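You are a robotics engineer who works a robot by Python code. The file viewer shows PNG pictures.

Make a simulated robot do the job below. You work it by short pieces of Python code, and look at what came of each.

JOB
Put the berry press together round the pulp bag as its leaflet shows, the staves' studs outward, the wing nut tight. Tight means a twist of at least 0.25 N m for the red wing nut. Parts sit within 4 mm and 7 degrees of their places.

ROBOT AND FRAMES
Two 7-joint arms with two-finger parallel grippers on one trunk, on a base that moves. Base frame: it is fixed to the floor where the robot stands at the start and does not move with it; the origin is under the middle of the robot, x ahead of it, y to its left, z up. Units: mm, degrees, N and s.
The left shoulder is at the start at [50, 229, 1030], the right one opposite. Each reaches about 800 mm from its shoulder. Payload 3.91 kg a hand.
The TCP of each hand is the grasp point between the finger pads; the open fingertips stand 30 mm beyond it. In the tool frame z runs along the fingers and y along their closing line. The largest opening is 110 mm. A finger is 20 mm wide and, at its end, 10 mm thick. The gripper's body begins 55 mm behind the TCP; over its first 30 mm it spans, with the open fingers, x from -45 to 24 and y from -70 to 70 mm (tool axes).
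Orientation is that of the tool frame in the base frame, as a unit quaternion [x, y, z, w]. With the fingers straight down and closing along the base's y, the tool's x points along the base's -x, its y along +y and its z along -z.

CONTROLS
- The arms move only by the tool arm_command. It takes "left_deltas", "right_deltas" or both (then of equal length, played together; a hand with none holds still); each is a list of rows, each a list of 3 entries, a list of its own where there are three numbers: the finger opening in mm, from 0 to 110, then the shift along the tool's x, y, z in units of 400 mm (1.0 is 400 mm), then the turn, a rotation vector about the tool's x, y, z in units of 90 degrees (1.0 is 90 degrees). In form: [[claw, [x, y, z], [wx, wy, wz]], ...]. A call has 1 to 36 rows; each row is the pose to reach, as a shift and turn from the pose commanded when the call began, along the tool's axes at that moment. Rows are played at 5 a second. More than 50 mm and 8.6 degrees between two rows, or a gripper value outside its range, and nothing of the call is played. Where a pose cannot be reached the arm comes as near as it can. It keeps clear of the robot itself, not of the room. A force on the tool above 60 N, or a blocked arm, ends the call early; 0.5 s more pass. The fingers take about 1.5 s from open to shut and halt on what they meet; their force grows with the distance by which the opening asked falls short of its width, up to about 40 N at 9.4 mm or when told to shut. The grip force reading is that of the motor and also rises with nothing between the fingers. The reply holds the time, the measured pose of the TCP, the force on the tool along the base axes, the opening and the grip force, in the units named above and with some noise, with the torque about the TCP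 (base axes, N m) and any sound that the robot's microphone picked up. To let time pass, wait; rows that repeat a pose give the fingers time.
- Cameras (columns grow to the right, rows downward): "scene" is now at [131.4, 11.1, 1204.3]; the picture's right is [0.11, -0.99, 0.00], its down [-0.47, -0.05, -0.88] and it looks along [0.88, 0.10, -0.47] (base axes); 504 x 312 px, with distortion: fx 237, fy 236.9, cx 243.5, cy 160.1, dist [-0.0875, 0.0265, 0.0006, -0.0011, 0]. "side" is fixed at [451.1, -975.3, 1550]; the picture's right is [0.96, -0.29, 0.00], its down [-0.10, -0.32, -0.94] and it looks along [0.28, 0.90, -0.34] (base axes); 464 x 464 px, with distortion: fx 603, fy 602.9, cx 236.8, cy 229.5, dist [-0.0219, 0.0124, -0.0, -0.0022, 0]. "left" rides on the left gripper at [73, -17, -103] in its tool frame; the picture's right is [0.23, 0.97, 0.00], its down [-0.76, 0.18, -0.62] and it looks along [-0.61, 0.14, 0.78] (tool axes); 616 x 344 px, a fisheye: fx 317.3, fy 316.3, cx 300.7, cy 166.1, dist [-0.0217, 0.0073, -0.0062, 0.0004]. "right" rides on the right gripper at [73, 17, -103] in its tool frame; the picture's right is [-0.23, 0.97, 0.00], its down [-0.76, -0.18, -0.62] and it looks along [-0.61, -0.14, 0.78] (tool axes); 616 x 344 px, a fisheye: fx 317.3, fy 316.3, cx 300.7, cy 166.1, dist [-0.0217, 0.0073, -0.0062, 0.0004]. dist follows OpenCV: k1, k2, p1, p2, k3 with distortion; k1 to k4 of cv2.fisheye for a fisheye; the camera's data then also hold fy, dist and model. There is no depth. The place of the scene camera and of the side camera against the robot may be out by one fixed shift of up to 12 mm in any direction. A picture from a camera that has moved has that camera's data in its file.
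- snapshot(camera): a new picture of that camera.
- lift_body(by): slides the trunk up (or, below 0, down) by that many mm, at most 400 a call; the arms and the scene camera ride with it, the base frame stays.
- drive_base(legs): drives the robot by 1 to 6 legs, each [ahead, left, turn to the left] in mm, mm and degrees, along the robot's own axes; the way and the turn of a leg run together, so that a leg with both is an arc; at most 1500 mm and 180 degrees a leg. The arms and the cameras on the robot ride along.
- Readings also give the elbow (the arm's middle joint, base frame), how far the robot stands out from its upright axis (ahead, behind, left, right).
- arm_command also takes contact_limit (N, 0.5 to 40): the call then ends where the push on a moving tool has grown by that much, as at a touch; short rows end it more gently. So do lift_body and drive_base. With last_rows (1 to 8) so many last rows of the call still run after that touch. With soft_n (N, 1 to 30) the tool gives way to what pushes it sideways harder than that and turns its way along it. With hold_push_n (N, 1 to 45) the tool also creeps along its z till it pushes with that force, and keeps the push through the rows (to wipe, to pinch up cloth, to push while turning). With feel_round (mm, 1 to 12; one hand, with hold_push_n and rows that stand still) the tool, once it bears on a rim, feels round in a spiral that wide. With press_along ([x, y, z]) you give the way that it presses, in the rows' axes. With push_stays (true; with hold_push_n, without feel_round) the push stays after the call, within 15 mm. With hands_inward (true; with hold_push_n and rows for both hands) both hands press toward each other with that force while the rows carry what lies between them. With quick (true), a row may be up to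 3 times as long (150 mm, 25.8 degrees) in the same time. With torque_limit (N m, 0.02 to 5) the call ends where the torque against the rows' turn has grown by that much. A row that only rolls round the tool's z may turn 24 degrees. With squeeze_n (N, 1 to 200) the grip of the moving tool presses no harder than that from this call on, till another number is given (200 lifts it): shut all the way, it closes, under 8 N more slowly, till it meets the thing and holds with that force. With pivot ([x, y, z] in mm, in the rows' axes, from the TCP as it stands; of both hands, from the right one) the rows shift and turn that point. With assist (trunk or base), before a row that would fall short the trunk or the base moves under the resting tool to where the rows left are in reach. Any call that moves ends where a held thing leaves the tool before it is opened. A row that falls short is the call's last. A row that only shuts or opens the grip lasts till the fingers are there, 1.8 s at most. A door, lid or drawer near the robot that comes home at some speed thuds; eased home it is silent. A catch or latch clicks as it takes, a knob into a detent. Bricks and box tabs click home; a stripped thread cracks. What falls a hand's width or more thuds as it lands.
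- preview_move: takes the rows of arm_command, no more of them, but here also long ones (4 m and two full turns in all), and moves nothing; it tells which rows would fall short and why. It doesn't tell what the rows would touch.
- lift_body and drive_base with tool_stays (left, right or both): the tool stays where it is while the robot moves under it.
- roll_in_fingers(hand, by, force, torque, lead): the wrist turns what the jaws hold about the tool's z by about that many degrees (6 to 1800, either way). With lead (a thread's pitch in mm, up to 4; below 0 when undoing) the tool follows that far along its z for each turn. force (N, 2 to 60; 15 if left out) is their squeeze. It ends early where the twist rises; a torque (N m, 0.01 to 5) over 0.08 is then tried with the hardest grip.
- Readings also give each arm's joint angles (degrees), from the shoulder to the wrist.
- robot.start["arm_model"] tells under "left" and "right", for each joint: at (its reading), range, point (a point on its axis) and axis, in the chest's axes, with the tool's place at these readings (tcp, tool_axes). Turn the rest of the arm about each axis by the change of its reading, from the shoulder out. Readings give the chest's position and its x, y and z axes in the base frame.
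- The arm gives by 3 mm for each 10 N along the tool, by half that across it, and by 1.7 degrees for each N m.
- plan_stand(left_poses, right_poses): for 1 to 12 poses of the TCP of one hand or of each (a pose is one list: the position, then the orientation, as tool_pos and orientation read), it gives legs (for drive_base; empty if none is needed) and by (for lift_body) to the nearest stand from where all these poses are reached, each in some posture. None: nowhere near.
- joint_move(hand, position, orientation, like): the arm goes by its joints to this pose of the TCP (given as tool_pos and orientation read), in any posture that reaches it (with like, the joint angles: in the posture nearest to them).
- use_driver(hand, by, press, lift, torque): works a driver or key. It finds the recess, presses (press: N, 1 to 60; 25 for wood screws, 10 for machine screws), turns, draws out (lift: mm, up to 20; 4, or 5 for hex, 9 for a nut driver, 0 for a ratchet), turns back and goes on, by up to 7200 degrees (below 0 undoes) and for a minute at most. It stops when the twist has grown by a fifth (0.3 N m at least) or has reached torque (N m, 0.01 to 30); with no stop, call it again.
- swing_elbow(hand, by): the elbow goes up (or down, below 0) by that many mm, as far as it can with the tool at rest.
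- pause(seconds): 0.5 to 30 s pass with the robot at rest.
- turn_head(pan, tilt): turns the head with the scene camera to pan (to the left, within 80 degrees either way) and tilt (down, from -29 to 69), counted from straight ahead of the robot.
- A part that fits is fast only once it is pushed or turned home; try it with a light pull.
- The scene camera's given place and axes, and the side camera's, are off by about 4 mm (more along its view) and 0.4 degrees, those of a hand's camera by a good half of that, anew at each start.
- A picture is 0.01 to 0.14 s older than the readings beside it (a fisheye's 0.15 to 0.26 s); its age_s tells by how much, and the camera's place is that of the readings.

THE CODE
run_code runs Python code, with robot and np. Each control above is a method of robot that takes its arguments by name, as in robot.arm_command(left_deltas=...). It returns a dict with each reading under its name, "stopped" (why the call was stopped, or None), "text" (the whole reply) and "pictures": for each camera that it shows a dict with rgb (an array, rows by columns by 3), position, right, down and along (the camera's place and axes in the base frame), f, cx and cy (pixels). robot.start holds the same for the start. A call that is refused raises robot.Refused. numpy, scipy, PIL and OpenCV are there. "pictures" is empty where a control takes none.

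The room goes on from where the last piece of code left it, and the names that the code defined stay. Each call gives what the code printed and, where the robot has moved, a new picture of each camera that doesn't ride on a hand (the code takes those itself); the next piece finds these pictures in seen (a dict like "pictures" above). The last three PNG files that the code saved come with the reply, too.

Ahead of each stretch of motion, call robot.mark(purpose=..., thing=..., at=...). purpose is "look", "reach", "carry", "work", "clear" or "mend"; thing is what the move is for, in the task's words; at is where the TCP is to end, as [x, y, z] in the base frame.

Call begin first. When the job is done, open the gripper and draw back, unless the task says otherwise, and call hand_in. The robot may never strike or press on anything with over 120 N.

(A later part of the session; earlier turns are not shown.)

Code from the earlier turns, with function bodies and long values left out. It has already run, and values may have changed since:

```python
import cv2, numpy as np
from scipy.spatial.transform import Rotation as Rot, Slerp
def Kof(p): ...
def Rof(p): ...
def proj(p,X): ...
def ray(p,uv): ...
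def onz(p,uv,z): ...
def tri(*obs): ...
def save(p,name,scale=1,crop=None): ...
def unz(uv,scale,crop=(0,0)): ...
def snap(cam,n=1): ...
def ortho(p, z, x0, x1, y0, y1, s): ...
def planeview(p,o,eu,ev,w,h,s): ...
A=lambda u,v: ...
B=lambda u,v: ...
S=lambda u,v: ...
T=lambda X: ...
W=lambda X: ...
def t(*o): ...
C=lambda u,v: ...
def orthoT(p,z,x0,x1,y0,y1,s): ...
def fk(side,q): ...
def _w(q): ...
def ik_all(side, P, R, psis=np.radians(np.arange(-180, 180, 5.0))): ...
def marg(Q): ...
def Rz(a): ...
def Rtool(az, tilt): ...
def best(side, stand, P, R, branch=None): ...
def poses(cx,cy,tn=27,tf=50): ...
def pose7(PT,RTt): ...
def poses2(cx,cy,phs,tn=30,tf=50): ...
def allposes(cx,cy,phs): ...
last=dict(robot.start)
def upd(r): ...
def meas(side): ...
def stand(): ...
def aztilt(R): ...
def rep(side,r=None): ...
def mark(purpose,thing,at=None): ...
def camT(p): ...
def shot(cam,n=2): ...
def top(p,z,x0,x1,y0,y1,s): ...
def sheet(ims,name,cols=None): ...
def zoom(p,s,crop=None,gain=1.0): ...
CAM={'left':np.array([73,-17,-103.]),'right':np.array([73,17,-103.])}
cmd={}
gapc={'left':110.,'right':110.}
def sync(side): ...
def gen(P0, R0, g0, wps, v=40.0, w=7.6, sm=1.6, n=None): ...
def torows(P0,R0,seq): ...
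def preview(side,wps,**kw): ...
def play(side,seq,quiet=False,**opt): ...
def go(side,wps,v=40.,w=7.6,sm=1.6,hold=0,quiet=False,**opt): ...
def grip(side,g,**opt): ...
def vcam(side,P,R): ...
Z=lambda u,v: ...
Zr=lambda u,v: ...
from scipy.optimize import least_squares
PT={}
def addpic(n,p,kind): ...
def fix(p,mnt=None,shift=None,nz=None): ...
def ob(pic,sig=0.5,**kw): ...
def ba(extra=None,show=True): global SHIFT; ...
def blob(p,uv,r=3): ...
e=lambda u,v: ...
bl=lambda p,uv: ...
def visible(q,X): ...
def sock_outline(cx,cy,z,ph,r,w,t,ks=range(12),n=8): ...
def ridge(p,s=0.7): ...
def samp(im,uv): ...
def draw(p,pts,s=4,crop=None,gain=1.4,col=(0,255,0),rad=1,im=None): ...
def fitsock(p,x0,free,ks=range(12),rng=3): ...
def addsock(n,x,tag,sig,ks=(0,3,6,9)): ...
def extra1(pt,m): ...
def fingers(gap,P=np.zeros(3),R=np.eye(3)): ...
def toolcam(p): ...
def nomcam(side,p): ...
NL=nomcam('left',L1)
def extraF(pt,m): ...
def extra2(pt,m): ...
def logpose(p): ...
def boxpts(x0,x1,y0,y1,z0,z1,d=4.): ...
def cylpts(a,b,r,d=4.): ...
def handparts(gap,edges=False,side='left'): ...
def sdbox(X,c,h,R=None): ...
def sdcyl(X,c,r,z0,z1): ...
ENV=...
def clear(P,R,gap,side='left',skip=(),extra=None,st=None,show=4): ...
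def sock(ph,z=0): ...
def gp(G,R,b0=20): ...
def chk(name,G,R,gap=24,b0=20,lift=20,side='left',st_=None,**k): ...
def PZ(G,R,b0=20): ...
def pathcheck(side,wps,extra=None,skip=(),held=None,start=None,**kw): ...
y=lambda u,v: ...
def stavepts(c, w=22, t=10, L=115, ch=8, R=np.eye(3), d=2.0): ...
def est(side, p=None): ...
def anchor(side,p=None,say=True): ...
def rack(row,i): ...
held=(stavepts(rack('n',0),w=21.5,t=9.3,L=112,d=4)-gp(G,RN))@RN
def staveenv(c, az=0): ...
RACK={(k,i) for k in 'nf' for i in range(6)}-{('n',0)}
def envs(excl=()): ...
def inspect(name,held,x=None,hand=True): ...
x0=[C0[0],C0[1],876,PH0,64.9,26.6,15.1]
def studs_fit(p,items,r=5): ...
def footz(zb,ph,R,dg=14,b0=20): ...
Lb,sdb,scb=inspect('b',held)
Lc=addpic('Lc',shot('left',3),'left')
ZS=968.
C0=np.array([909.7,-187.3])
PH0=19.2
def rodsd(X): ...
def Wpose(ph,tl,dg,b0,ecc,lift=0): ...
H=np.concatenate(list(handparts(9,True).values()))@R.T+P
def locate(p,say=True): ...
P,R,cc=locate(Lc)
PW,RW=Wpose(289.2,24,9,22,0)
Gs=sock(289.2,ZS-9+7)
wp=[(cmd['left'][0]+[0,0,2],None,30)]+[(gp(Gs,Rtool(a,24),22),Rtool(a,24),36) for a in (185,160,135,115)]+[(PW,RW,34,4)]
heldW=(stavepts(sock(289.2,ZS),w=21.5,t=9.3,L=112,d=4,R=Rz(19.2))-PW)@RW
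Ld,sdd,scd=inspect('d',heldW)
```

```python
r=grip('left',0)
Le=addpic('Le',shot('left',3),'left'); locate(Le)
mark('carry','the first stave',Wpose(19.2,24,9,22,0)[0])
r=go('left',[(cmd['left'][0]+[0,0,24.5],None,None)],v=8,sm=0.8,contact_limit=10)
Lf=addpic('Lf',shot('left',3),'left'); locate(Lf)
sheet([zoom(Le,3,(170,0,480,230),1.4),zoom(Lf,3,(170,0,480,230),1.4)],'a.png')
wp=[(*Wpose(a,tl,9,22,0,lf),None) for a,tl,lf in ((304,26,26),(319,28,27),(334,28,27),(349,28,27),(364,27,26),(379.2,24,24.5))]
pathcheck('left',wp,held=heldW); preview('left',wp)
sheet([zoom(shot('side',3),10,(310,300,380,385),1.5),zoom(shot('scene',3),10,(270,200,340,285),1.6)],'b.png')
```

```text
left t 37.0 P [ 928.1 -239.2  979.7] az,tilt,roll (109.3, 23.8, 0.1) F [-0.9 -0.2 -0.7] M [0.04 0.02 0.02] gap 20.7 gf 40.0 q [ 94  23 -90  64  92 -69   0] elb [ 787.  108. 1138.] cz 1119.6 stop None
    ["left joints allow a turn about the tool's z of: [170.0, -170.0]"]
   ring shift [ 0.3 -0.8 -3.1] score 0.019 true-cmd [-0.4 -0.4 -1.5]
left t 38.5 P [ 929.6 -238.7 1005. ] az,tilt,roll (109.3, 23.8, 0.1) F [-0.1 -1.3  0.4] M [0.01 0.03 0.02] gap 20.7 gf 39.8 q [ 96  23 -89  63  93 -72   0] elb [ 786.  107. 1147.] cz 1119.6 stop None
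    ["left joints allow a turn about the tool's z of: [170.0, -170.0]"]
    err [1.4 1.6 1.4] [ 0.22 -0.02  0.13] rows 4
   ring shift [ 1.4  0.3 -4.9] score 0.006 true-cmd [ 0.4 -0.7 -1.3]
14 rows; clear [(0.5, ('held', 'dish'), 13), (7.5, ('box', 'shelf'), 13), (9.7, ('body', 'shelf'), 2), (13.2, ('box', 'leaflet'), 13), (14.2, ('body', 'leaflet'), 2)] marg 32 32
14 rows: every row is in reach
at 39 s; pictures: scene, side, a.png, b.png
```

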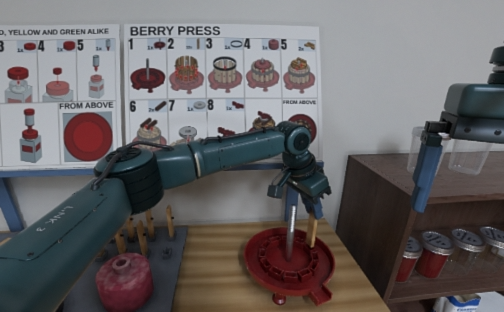

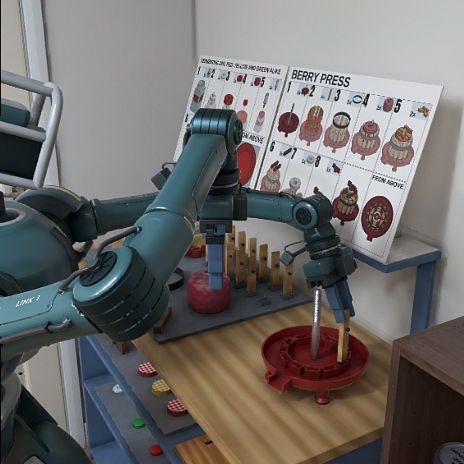

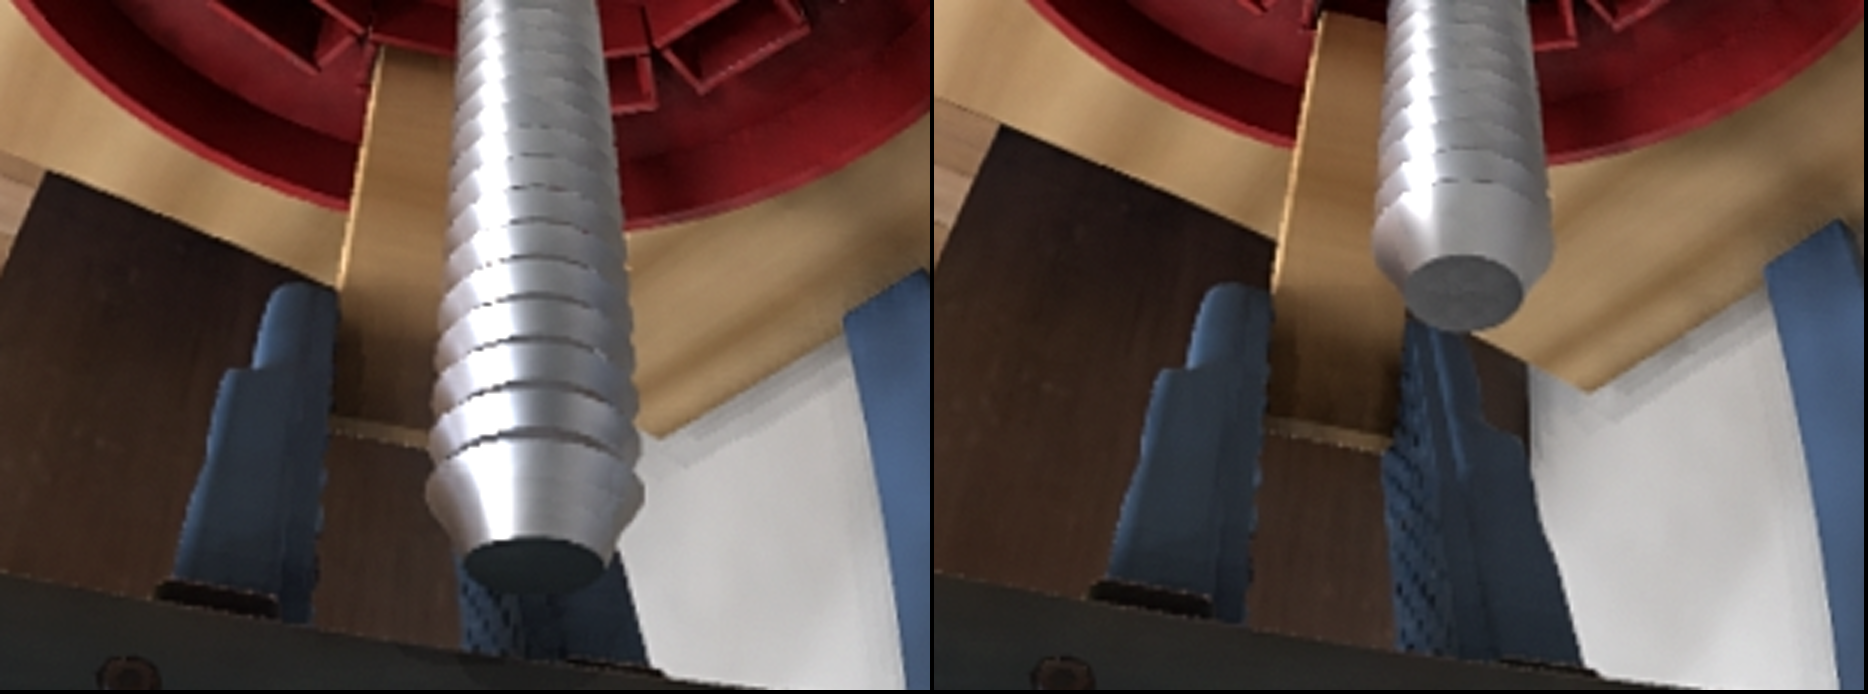

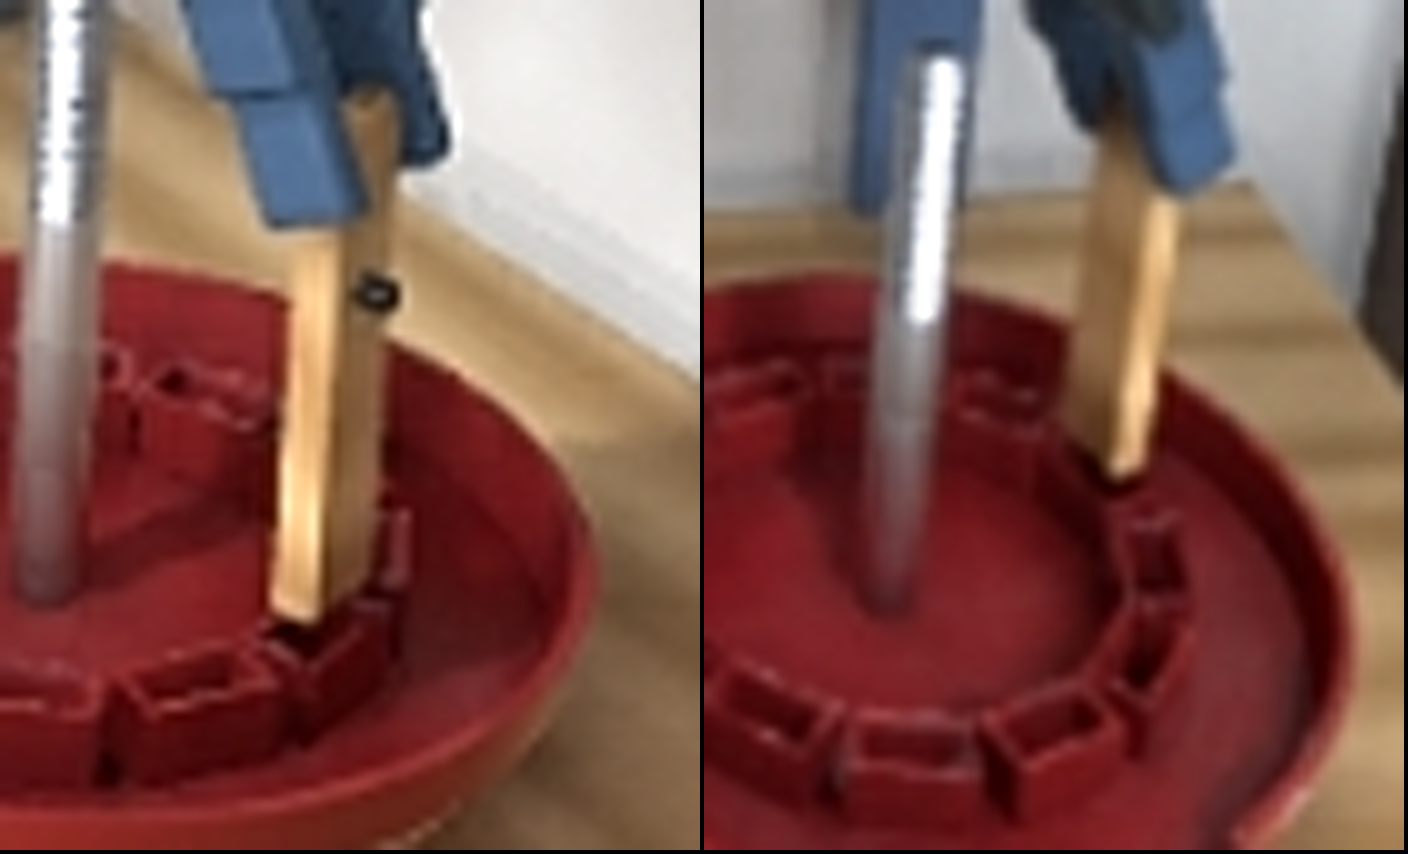

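```python
wp=[(*Wpose(a,tl,9,22,0,lf),None) for a,tl,lf in ((299,27,29),(319,29,30),(334,29,30),(349,29,30),(366,28,29),(379.2,24,24.5))]
pathcheck('left',wp,held=heldW)
r=go('left',wp,sm=1.4,hold=1)
Lg,sdg,scg=inspect('g',heldW)
a=zoom(Lf,4,(170,0,480,150),1.4); b=zoom(Lg,4,(170,0,480,150),1.4)
sheet([a,b],'a.png',1)
```

```text
14 rows; clear [(0.5, ('held', 'dish'), 13), (7.5, ('box', 'shelf'), 13), (10.2, ('body', 'shelf'), 2), (13.2, ('box', 'leaflet'), 13), (14.7, ('body', 'leaflet'), 1)] marg 32 32
left t 41.7 P [ 965.1 -170.  1003.8] az,tilt,roll (199.4, 24.1, 0.5) F [-0.  -0.1  0. ] M [-0.03  0.01 -0.03] gap 20.7 gf 40.3 q [ 101   18 -100   60   78  -90   90] elb [ 774.   82. 1175.] cz 1119.9 stop None
    ["left joints allow a turn about the tool's z of: [260.0, -80.0]"]
    err [ 2.5 -1.1  0.2] [0.49 0.12 0.17] rows 15
at 42 s; pictures: scene, side, b.png, a.png
```

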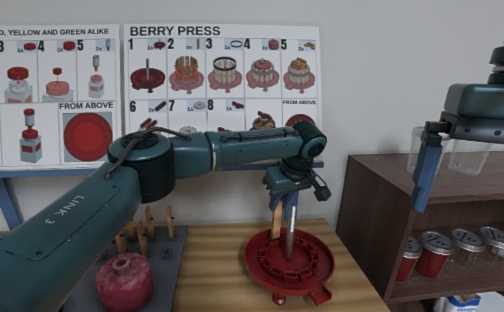

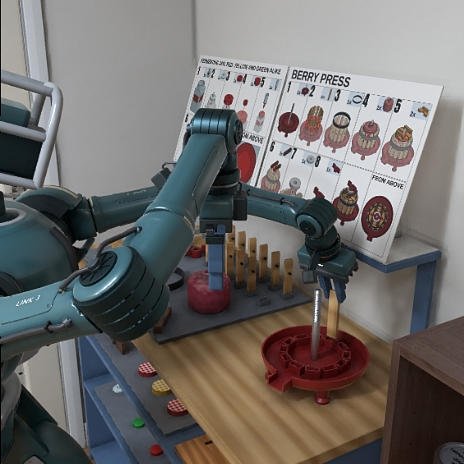

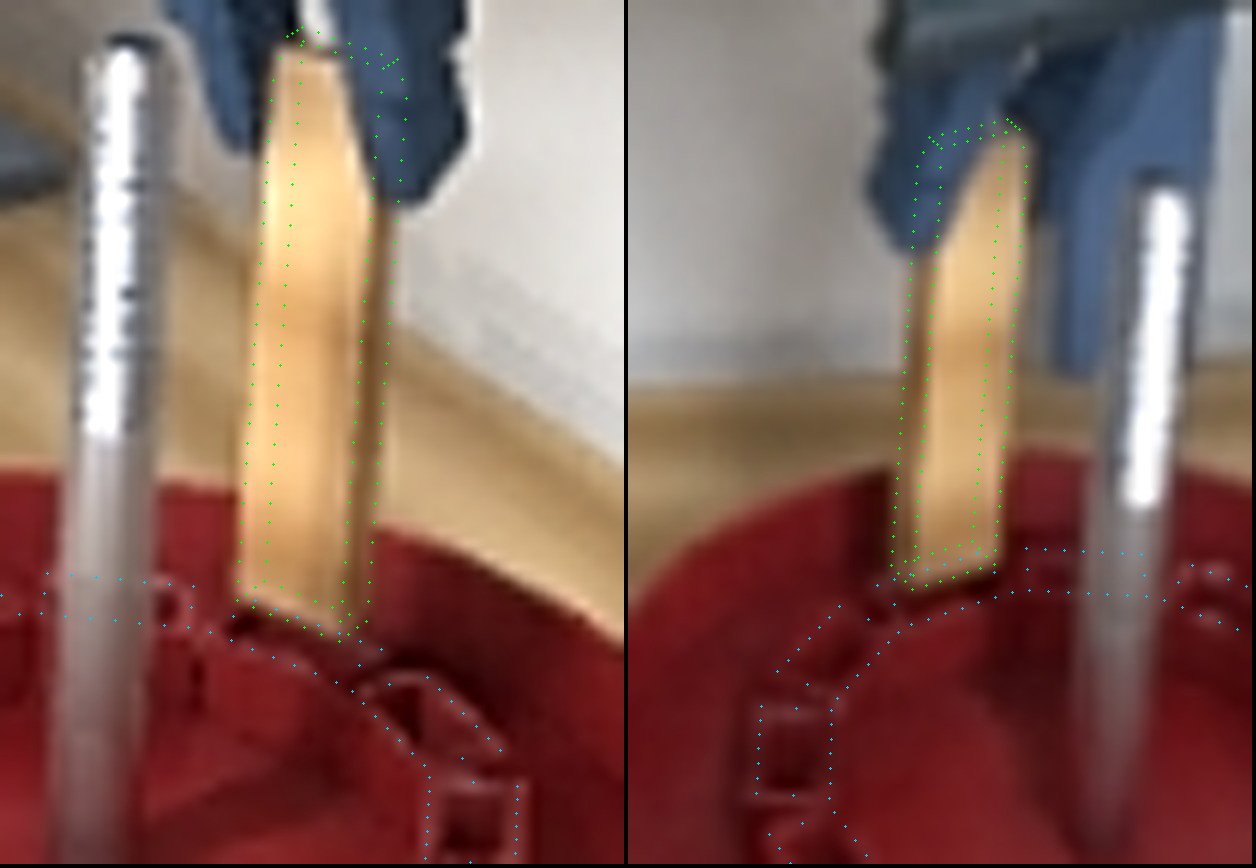

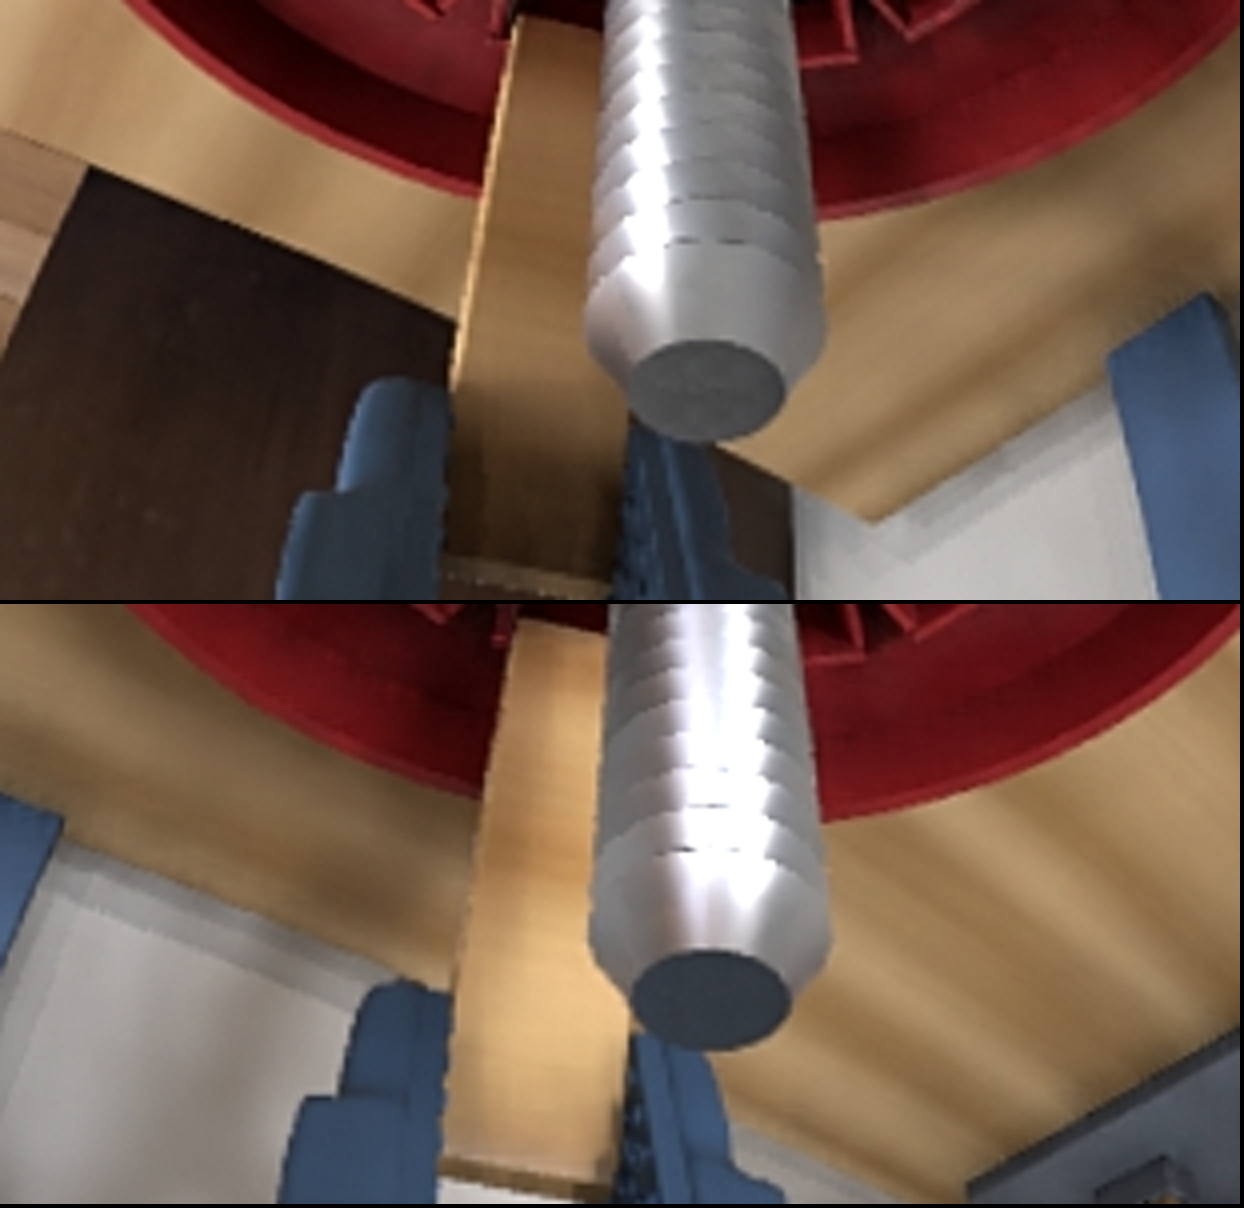

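```python
P,R=cmd['left']; er=np.array([np.cos(np.radians(19.2)),np.sin(np.radians(19.2)),0])
d=0.6*R[:,1]-0.6*er
Pt=Wpose(19.2,24,9,22,0,0)[0]+d
r=go('left',[(Pt+[0,0,22],None,None,4),(Pt-[0,0,3],None,None,5)],sm=0.8,contact_limit=6)
Lh=addpic('Lh',shot('left',3),'left')
sheet([zoom(Le,4,(170,0,480,210),1.4),zoom(Lh,4,(170,0,480,210),1.4)],'a.png',1); print(Pt)
```

```text
left t 43.4 P [ 963.5 -169.9  980.9] az,tilt,roll (199.3, 24.2, 0.5) F [-0.2 -0.8  3.3] M [ 0.02 -0.01  0.03] gap 20.7 gf 40.7 q [  99   18 -100   61   77  -88   92] elb [ 777.   86. 1163.] cz 1120.0 stop None
    ["left joints allow a turn about the tool's z of: [260.0, -80.0]"]
    err [ 1.6 -1.4  4.8] [0.52 0.01 0.06] rows 7
[ 961.87 -168.5   979.1 ]
at 43 s; pictures: scene, side, a.png
```

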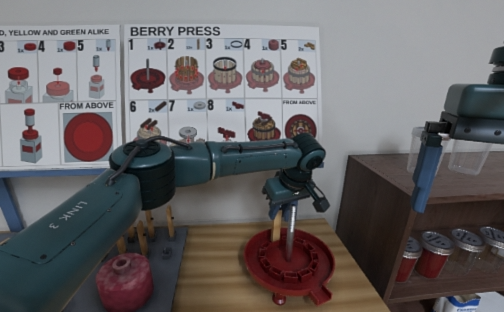

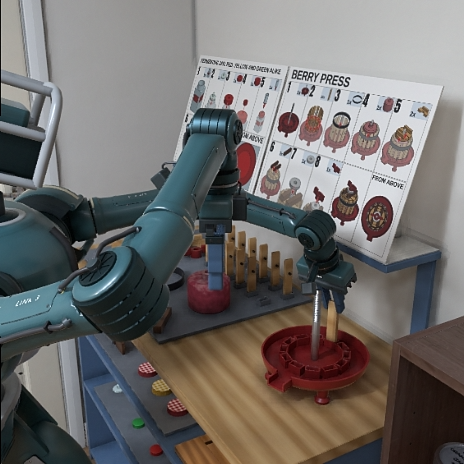

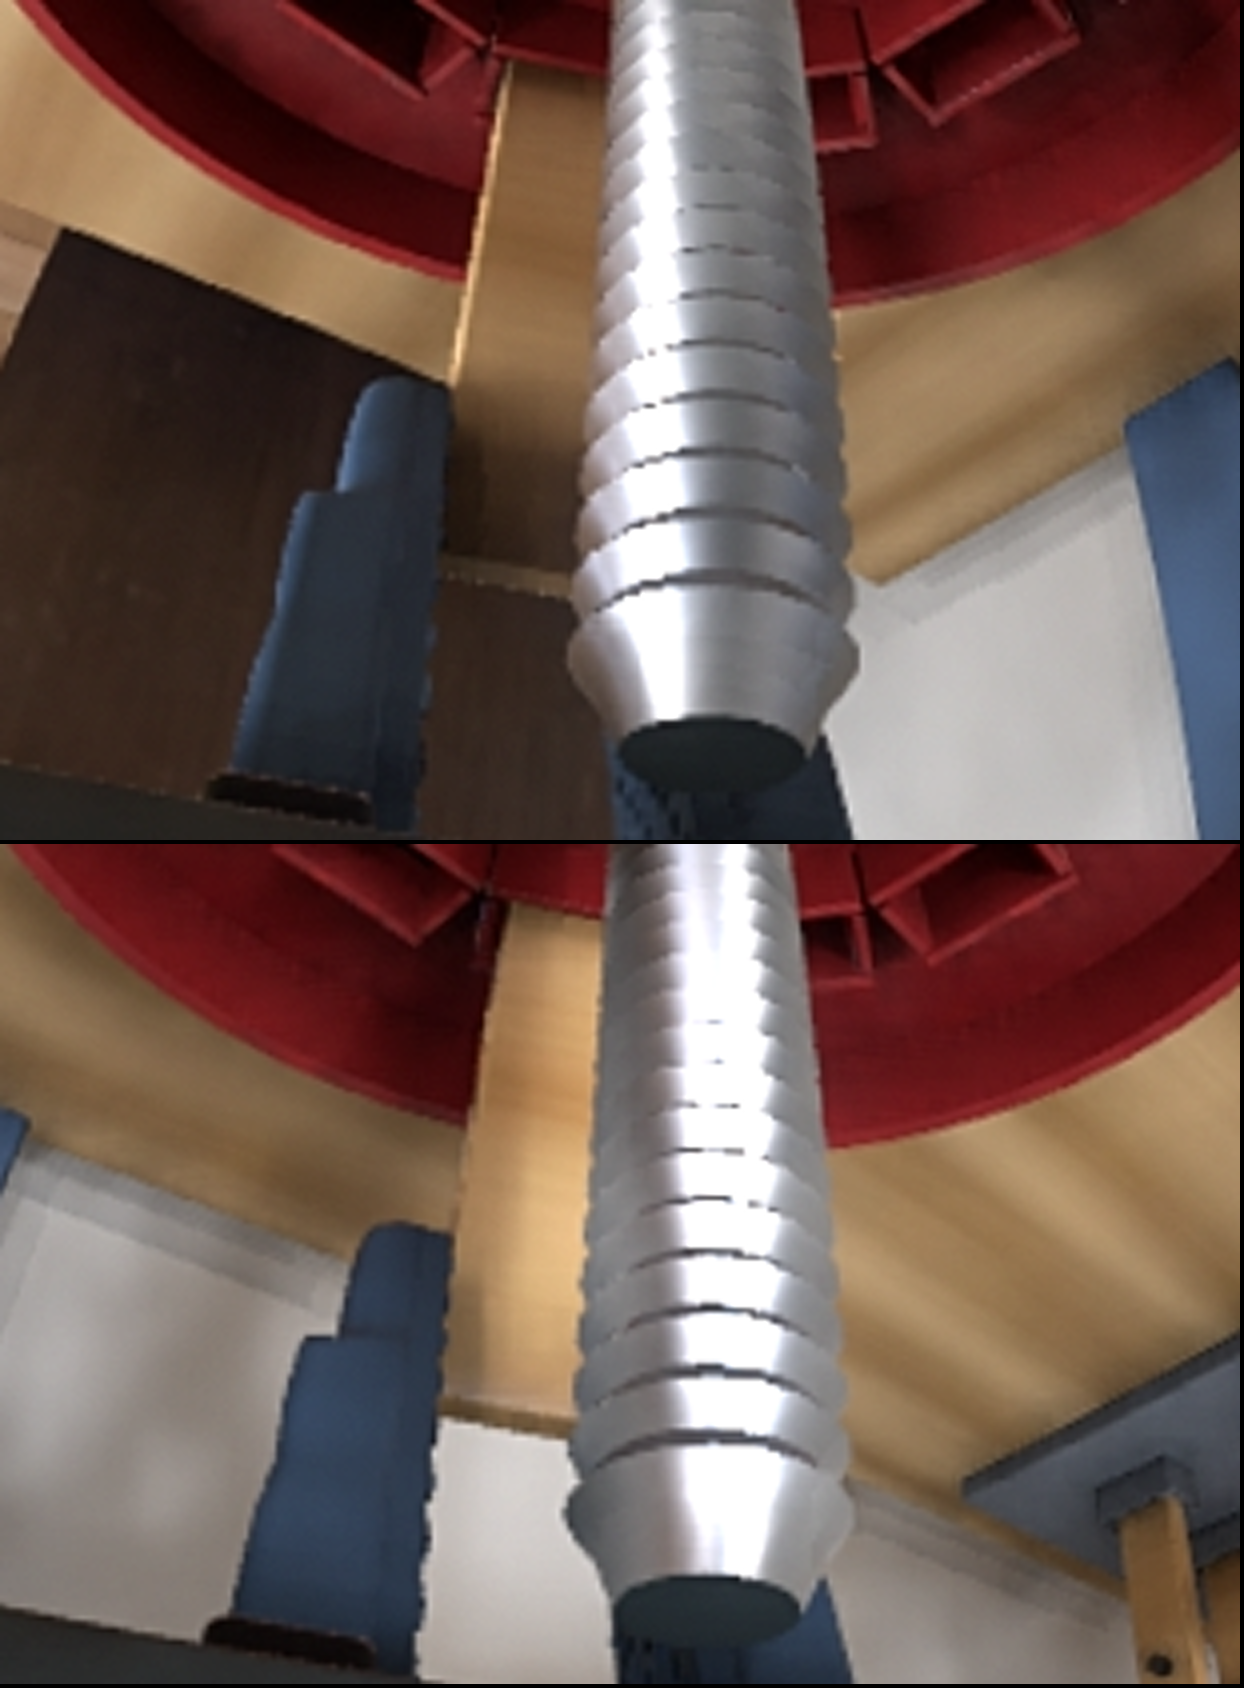

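```python
RING={19}
PAIRS={'left':[],'right':[]}
def refine(side,add=True,say=True):
    # running estimate of the rigid offset between my book-keeping and the (noisy) readings
    if add:
        P,R=est(side); PAIRS[side].append([cmd[side][0].copy(),cmd[side][1].copy(),P,R]); PAIRS[side][:]=PAIRS[side][-25:]
    L=PAIRS[side]; c=np.mean([l[0] for l in L],0)
    def f(x):
        E=Rot.from_rotvec(np.radians(x[3:]))
        return np.concatenate([np.r_[(E.apply(l[0]-c)+c+x[:3]-l[2])/1.1,np.degrees(Rot.from_matrix(l[3]@(E.as_matrix()@l[1]).T).as_rotvec())/0.25] for l in L]+[x/np.array([2,2,2,.4,.4,.4])])
    x=least_squares(f,np.zeros(6)).x; E=Rot.from_rotvec(np.radians(x[3:])).as_matrix()
    for l in L: l[0]=E@(l[0]-c)+c+x[:3]; l[1]=E@l[1]
    P0=cmd[side][0]; cmd[side]=(E@(P0-c)+c+x[:3],E@cmd[side][1])
    if say: print('   refine',(cmd[side][0]-P0).round(1),x[3:].round(2),'resid',(L[-1][2]-L[-1][0]).round(1))
for p,(Pc,Rc) in ((Ld,(PW,RW)),(Lf,(PW+[0,0,24.5],RW)),(Lg,Wpose(19.2,24,9,22,0,24.5))):
    R=p['tool'][1]; PAIRS['left'].append([Pc.copy(),Rc.copy(),(p['tool'][0]+p['position']-R@CAM['left'])/2,R])
NLF=fix(NL)
def cview(p,side='left'):
    # the picture placed by the commanded pose and the calibrated mount
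    P,R=cmd[side]; q=dict(NLF); q['rgb']=p['rgb']; q['position']=R@NLF['position']+P
    for k in ('right','down','along'): q[k]=R@NLF[k]
    return q
RFa=Rtool(180,50); Gf=rack('f',0)-[0,0,15]
P0,R0=cmd['left']; gapc['left']=21
wp=[(P0+[0,0,3],None,33),(Wpose(19.2,28,9,22,0,26)[0],Rtool(199.2,28),33,12),([935,-110,1015],Rtool(192,32),30),([935,20,1000],Rtool(183,44),30),(gp(Gf,RFa,20+55),RFa,28,30)]
pathcheck('left',wp,extra=envs()); preview('left',wp)
```

```text
14 rows; clear [(1.1, ('fing', 's19'), 0), (5.7, ('body', 'rod'), 0), (13.7, ('box', 'shelf'), 2), (20.7, ('box', 'leaflet'), 2), (21.2, ('fing', 'rod'), 0)] marg 28 33
14 rows: every row is in reach
at 43 s; pictures: scene, side
```

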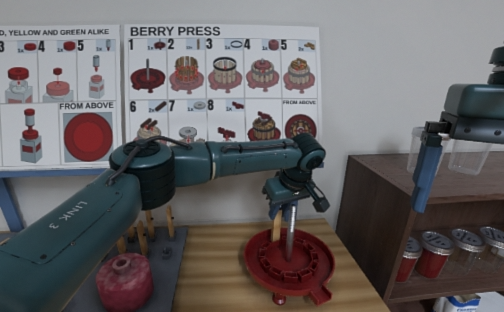

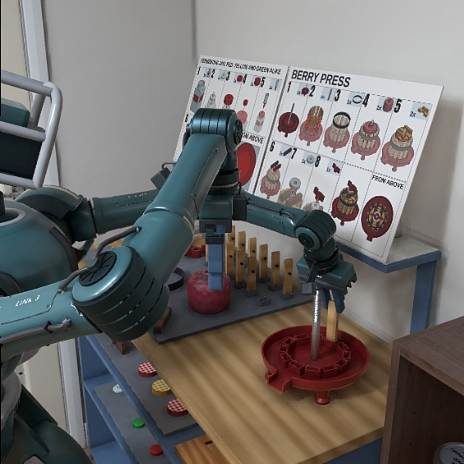

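```python
mark('clear','the first stave',Wpose(19.2,30,9,22,0,36)[0])
r=grip('left',33,quiet=True)
wp=[(Wpose(19.2,30,9,22,0,36)[0],Rtool(199.2,30),33,14),([935,-110,1022],Rtool(192,34),30),([935,20,1000],Rtool(183,44),30),(gp(Gf,RFa,20+55),RFa,28,30)]
pathcheck('left',wp,extra=envs())
mark('reach','the second stave',gp(Gf,RFa))
r=go('left',wp,hold=1)
refine('left')
Li=addpic('Li',shot('left',3),'left')
def rackfit(p,say=True):
    q=cview(p); obs=[]
    for k,i in RACK:
        X=PT[k+str(i)]; uv=proj(q,X)[0]
        if not(10<uv[0]<604 and 10<uv[1]<333) or mask2(uv,last['left_finger_gap']): continue
        r=int(np.clip(317*4.5/np.linalg.norm(X-q['position'])+2,4,9))
        u=blob(p,blob(p,uv,r),r); w=p['rgb'][int(round(u[1]))-1:int(round(u[1]))+2,int(round(u[0]))-1:int(round(u[0]))+2].astype(float).mean((0,1))
        if w.max()<60: obs.append((X,u,k+str(i)))
    X=np.array([o[0] for o in obs]); U=np.array([o[1] for o in obs])
    s=least_squares(lambda d:np.r_[(proj(q,X+d)-U).ravel()/0.8,d/2.0],np.zeros(3),loss='soft_l1')
    if say: print('   rack offset',s.x.round(1),dict(zip([o[2] for o in obs],np.linalg.norm(proj(q,X+s.x)-U,axis=1).round(1).tolist())))
    return s.x
def mask2(uv,gap):
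    if uv[1]>178+(uv[0]-110)*0.15-6 and 60<uv[0]<525: return True
    for s in (-1,1):
        X=boxpts(-10,10,s*gap/2,s*(gap/2+10),6,30,d=50)[0]; Y=boxpts(-11,11,s*gap/2,s*(gap/2+17),-50,6,d=80)[0]
        for Z_ in (X,Y):
            if cv2.pointPolygonTest(cv2.convexHull(proj(NLF,Z_).astype(np.float32)),(float(uv[0]),float(uv[1])),True)>-6: return True
    return False
d=rackfit(Li)
Xs=np.concatenate([stavepts(rack(k,i)+d,w=22,t=9.6,L=112) for k,i in RACK if i<4])
sheet([draw(cview(Li),Xs,4,(200,0,616,230),1.6)],'a.png')
```

```text
14 rows; clear [(5.0, ('fing', 's19'), 0), (6.1, ('body', 'rod'), 0), (14.9, ('box', 'shelf'), 1), (19.2, ('box', 'leaflet'), 2), (20.7, ('body', 'shelf'), 2)] marg 28 33
left t 47.6 P [1005.4  132.2  974.2] az,tilt,roll (180.1, 49.5, -0.1) F [1.1 0.3 0. ] M [ 0.   -0.04  0.02] gap 29.0 gf 0.1 q [ 104   78 -110  110   42  -64   76] elb [ 701.  384. 1133.] cz 1121.1 stop None
    ["left joints allow a turn about the tool's z of: [250.0, -100.0]"]
    err [1.4 0.3 2.5] [-0.05  0.49  0.1 ] rows 15
   refine [0.5 0.4 2.9] [0.25 0.13 0.04] resid [1.  0.6 0.5]
   rack offset [1.1 1.  1.9] {'f1': 0.8, 'f4': 4.7, 'n3': 0.4, 'f0': 0.3, 'f3': 0.7, 'n2': 0.6, 'n1': 1.5}
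at 48 s; pictures: scene, side, a.png
```

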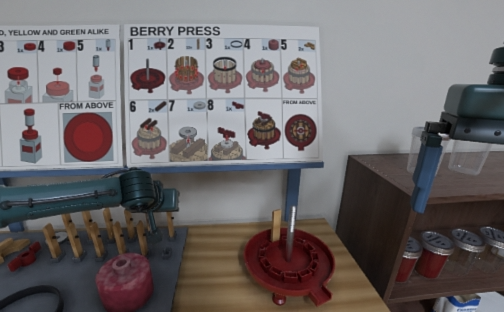

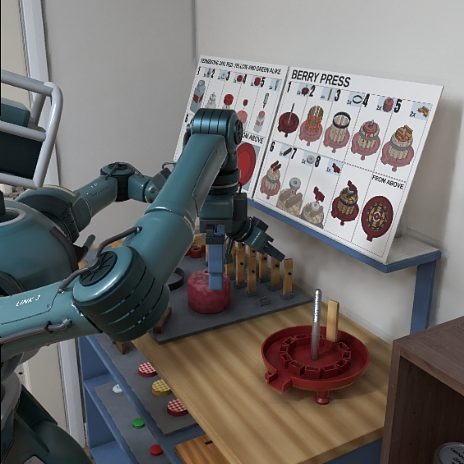

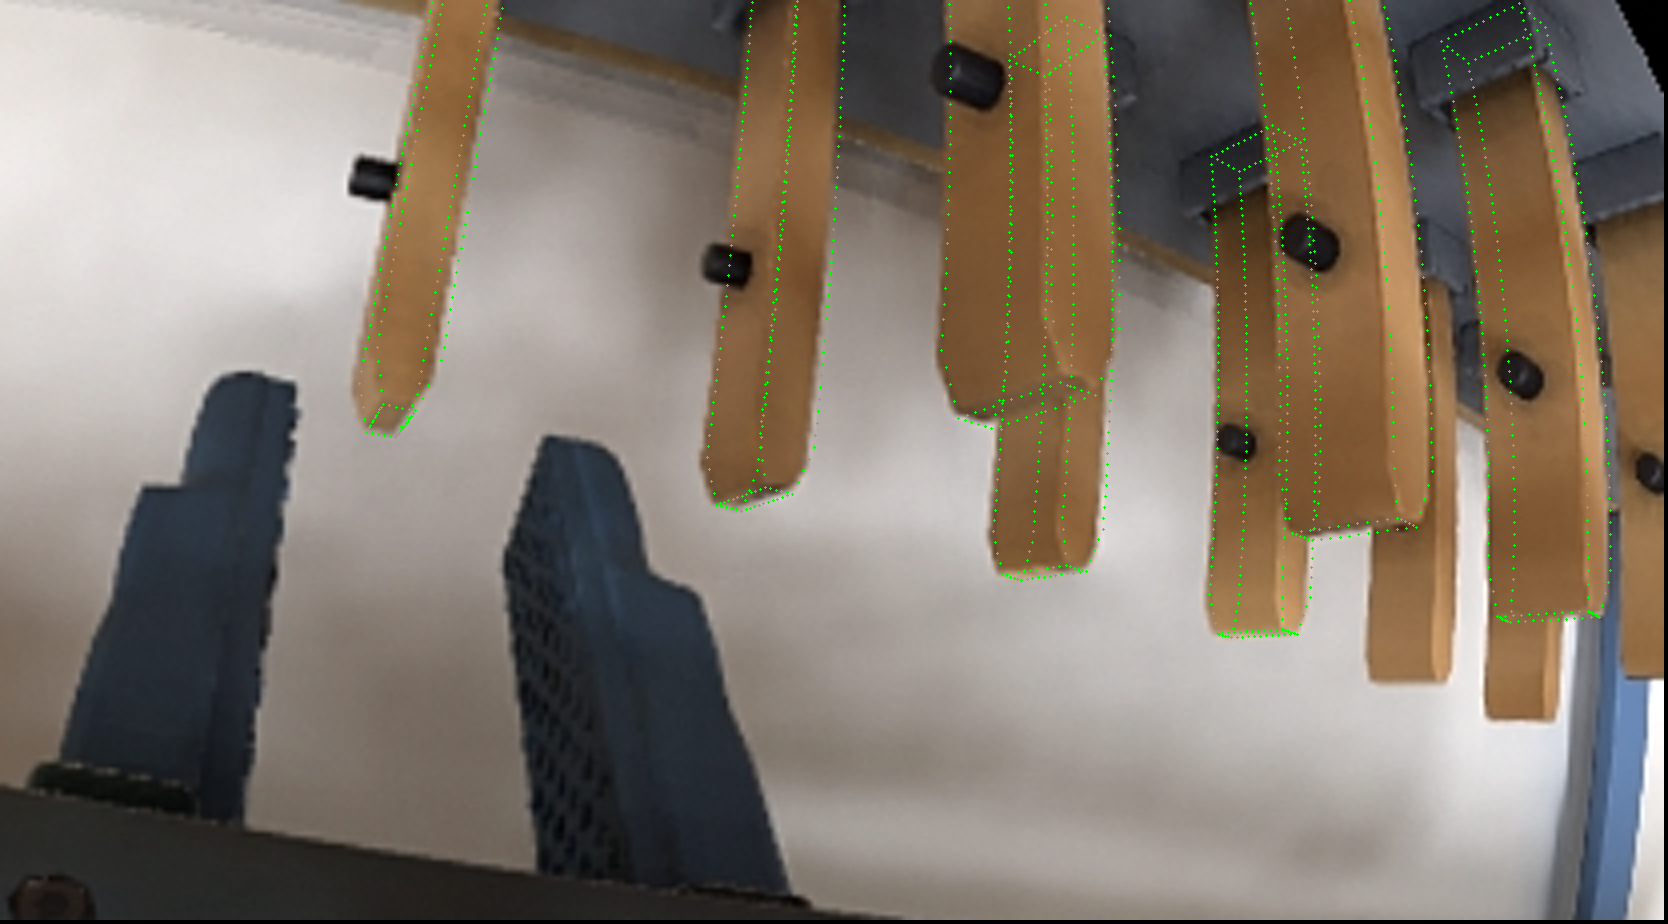

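```python
def Tpose(ph,tl,dg,lift=0,b0=20,d=(0,0,0)):
    R=Rtool(ph-90,tl); return gp(sock(ph,ZS-dg+lift)+np.array(d),R,b0),R
def heldT(tl,dg,b0=20):
    R=Rtool(180,tl); return (stavepts(np.array([0,0,dg]),w=22,t=9.6,L=112,d=4)-gp([0,0,0],R,b0))@R
Gf=rack('f',0)+[1.1,0.5,0.9]-[0,0,15]
r=go('left',[(gp(Gf,RFa),RFa,20)],v=22,sm=1.2,quiet=True)
r=grip('left',0); RACK.discard(('f',0))
Lj=addpic('Lj',shot('left',2),'left'); print(blob(Lj,proj(NLF,(PT['f0']+[1.1,1,1.9]-gp(Gf,RFa))@RFa)[0],9),proj(NLF,(PT['f0']+[1.1,1,1.9]-gp(Gf,RFa))@RFa))
h50=heldT(50,15)
wp=[(gp(Gf+[0,0,24],RFa),RFa,None,10),(gp([1020,95,955],RFa),RFa,None,30),(gp([900,-20,992],RFa),Rtool(183,50),None),(gp([850,-190,994],RFa),Rtool(190,50),None),(gp([885,-256,992],Rtool(199.2,50)),Rtool(199.2,50),None),(*Tpose(289.2,50,15,26),None,18)]
pathcheck('left',wp,extra=envs(),held=h50); preview('left',wp)
sheet([zoom(Lj,4,(200,0,420,220),1.6)],'a.png')
```

```text
left t 49.7 P [1048.6  131.6  935.3] az,tilt,roll (180.1, 49.9, 0.2) F [ 0.9 -0.4  1.2] M [-0.03  0.01  0.  ] gap 8.8 gf 40.1 q [ 100   72 -114   99   40  -55   79] elb [ 726.  360. 1136.] cz 1121.7 stop None
    ["left joints allow a turn about the tool's z of: [260.0, -100.0]"]
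[292.56  81.64] [[291.63  79.61]]
20 rows; clear [(2.0, ('held', 'dish'), 19), (5.4, ('held', 'table'), 0), (14.3, ('box', 'shelf'), 3), (18.8, ('body', 'n1'), 0), (20.3, ('flange', 'shelf'), 2)] marg 19 21
20 rows: every row is in reach
at 50 s; pictures: scene, side, a.png
```

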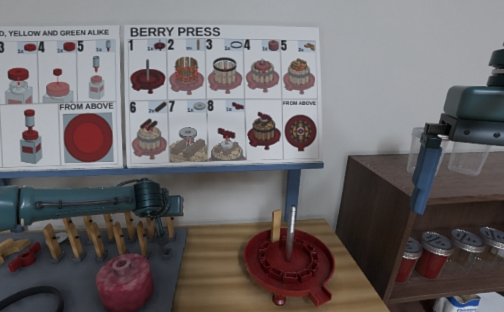

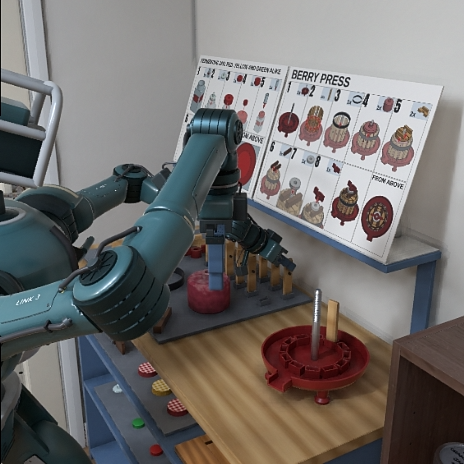

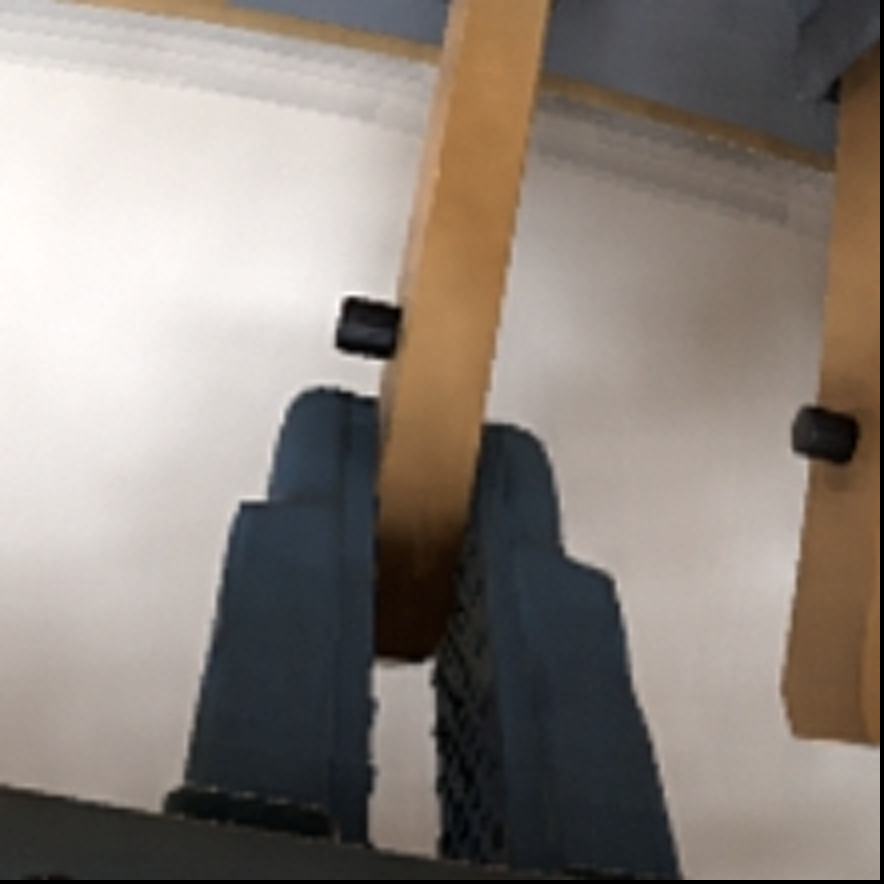

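```python
wp=[(gp(Gf+[0,0,16],RFa),RFa,None,12),(gp(Gf+[0,0,26],RFa),RFa,None,6)]+wp[1:]
mark('carry','the second stave',Tpose(289.2,50,15)[0])
r=go('left',wp,hold=1)
refine('left')
def inspect(name,held,usecmd=True):
    L=addpic('L'+name,shot('left',3),'left'); sd=addpic('sd'+name,shot('side',4),'side'); sc=addpic('sc'+name,shot('scene',4),'scene')
    P,R=cmd['left']; X=held@R.T+P; S_=sock_outline(C0[0],C0[1],876,PH0,65,26.6,15.1,n=3)
    ims=[]
    for p,s,h in ((sd,12,(26,36)),(sc,12,(26,36))):
        q=fix(p); uv=proj(q,X[X[:,2]<X[:,2].min()+1].mean(0)+[0,0,35])[0].round().astype(int); cr=(uv[0]-h[0],uv[1]-h[1],uv[0]+h[0],uv[1]+h[1])
        im=draw(q,X,s,cr,1.5); ims.append(draw(q,S_,s,cr,col=(0,200,255),im=im))
    sheet(ims,'b.png')
    q=cview(L); RP=np.concatenate([cylpts([*C0,1016.8],[*C0,1016.9],4.7,1.5),cylpts([*C0,1009],[*C0,1009.1],8,2)])
    im=draw(q,X,4,(150,0,550,220),1.6); im=draw(q,RP,4,(150,0,550,220),col=(255,0,255),im=im); sheet([draw(q,S_,4,(150,0,550,220),col=(0,200,255),im=im)],'a.png')
    return L,sd,sc
Lk,sdk,sck=inspect('k',h50)
Rk=addpic('Rk',shot('right',4),'right'); sheet([zoom(Rk,5,(330,0,616,220),1.4)],'c.png')
```

```text
left t 54.2 P [ 914.2 -254.3  990. ] az,tilt,roll (199.0, 49.9, 0.0) F [ 0.1 -0.3  0. ] M [0.   0.02 0.02] gap 8.8 gf 39.7 q [  96    0 -104   58   55  -96  106] elb [ 742.   -5. 1151.] cz 1121.3 stop None
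    ["left joints allow a turn about the tool's z of: [280.0, -70.0]"]
    err [-2.4 -0.6 -1.9] [-0.02  0.06 -0.22] rows 21
   refine [-0.4 -0.2 -0.2] [ 0.03  0.02 -0.05] resid [-1.4 -1.2 -1.2]
at 54 s; pictures: scene, side, b.png, a.png, c.png
```

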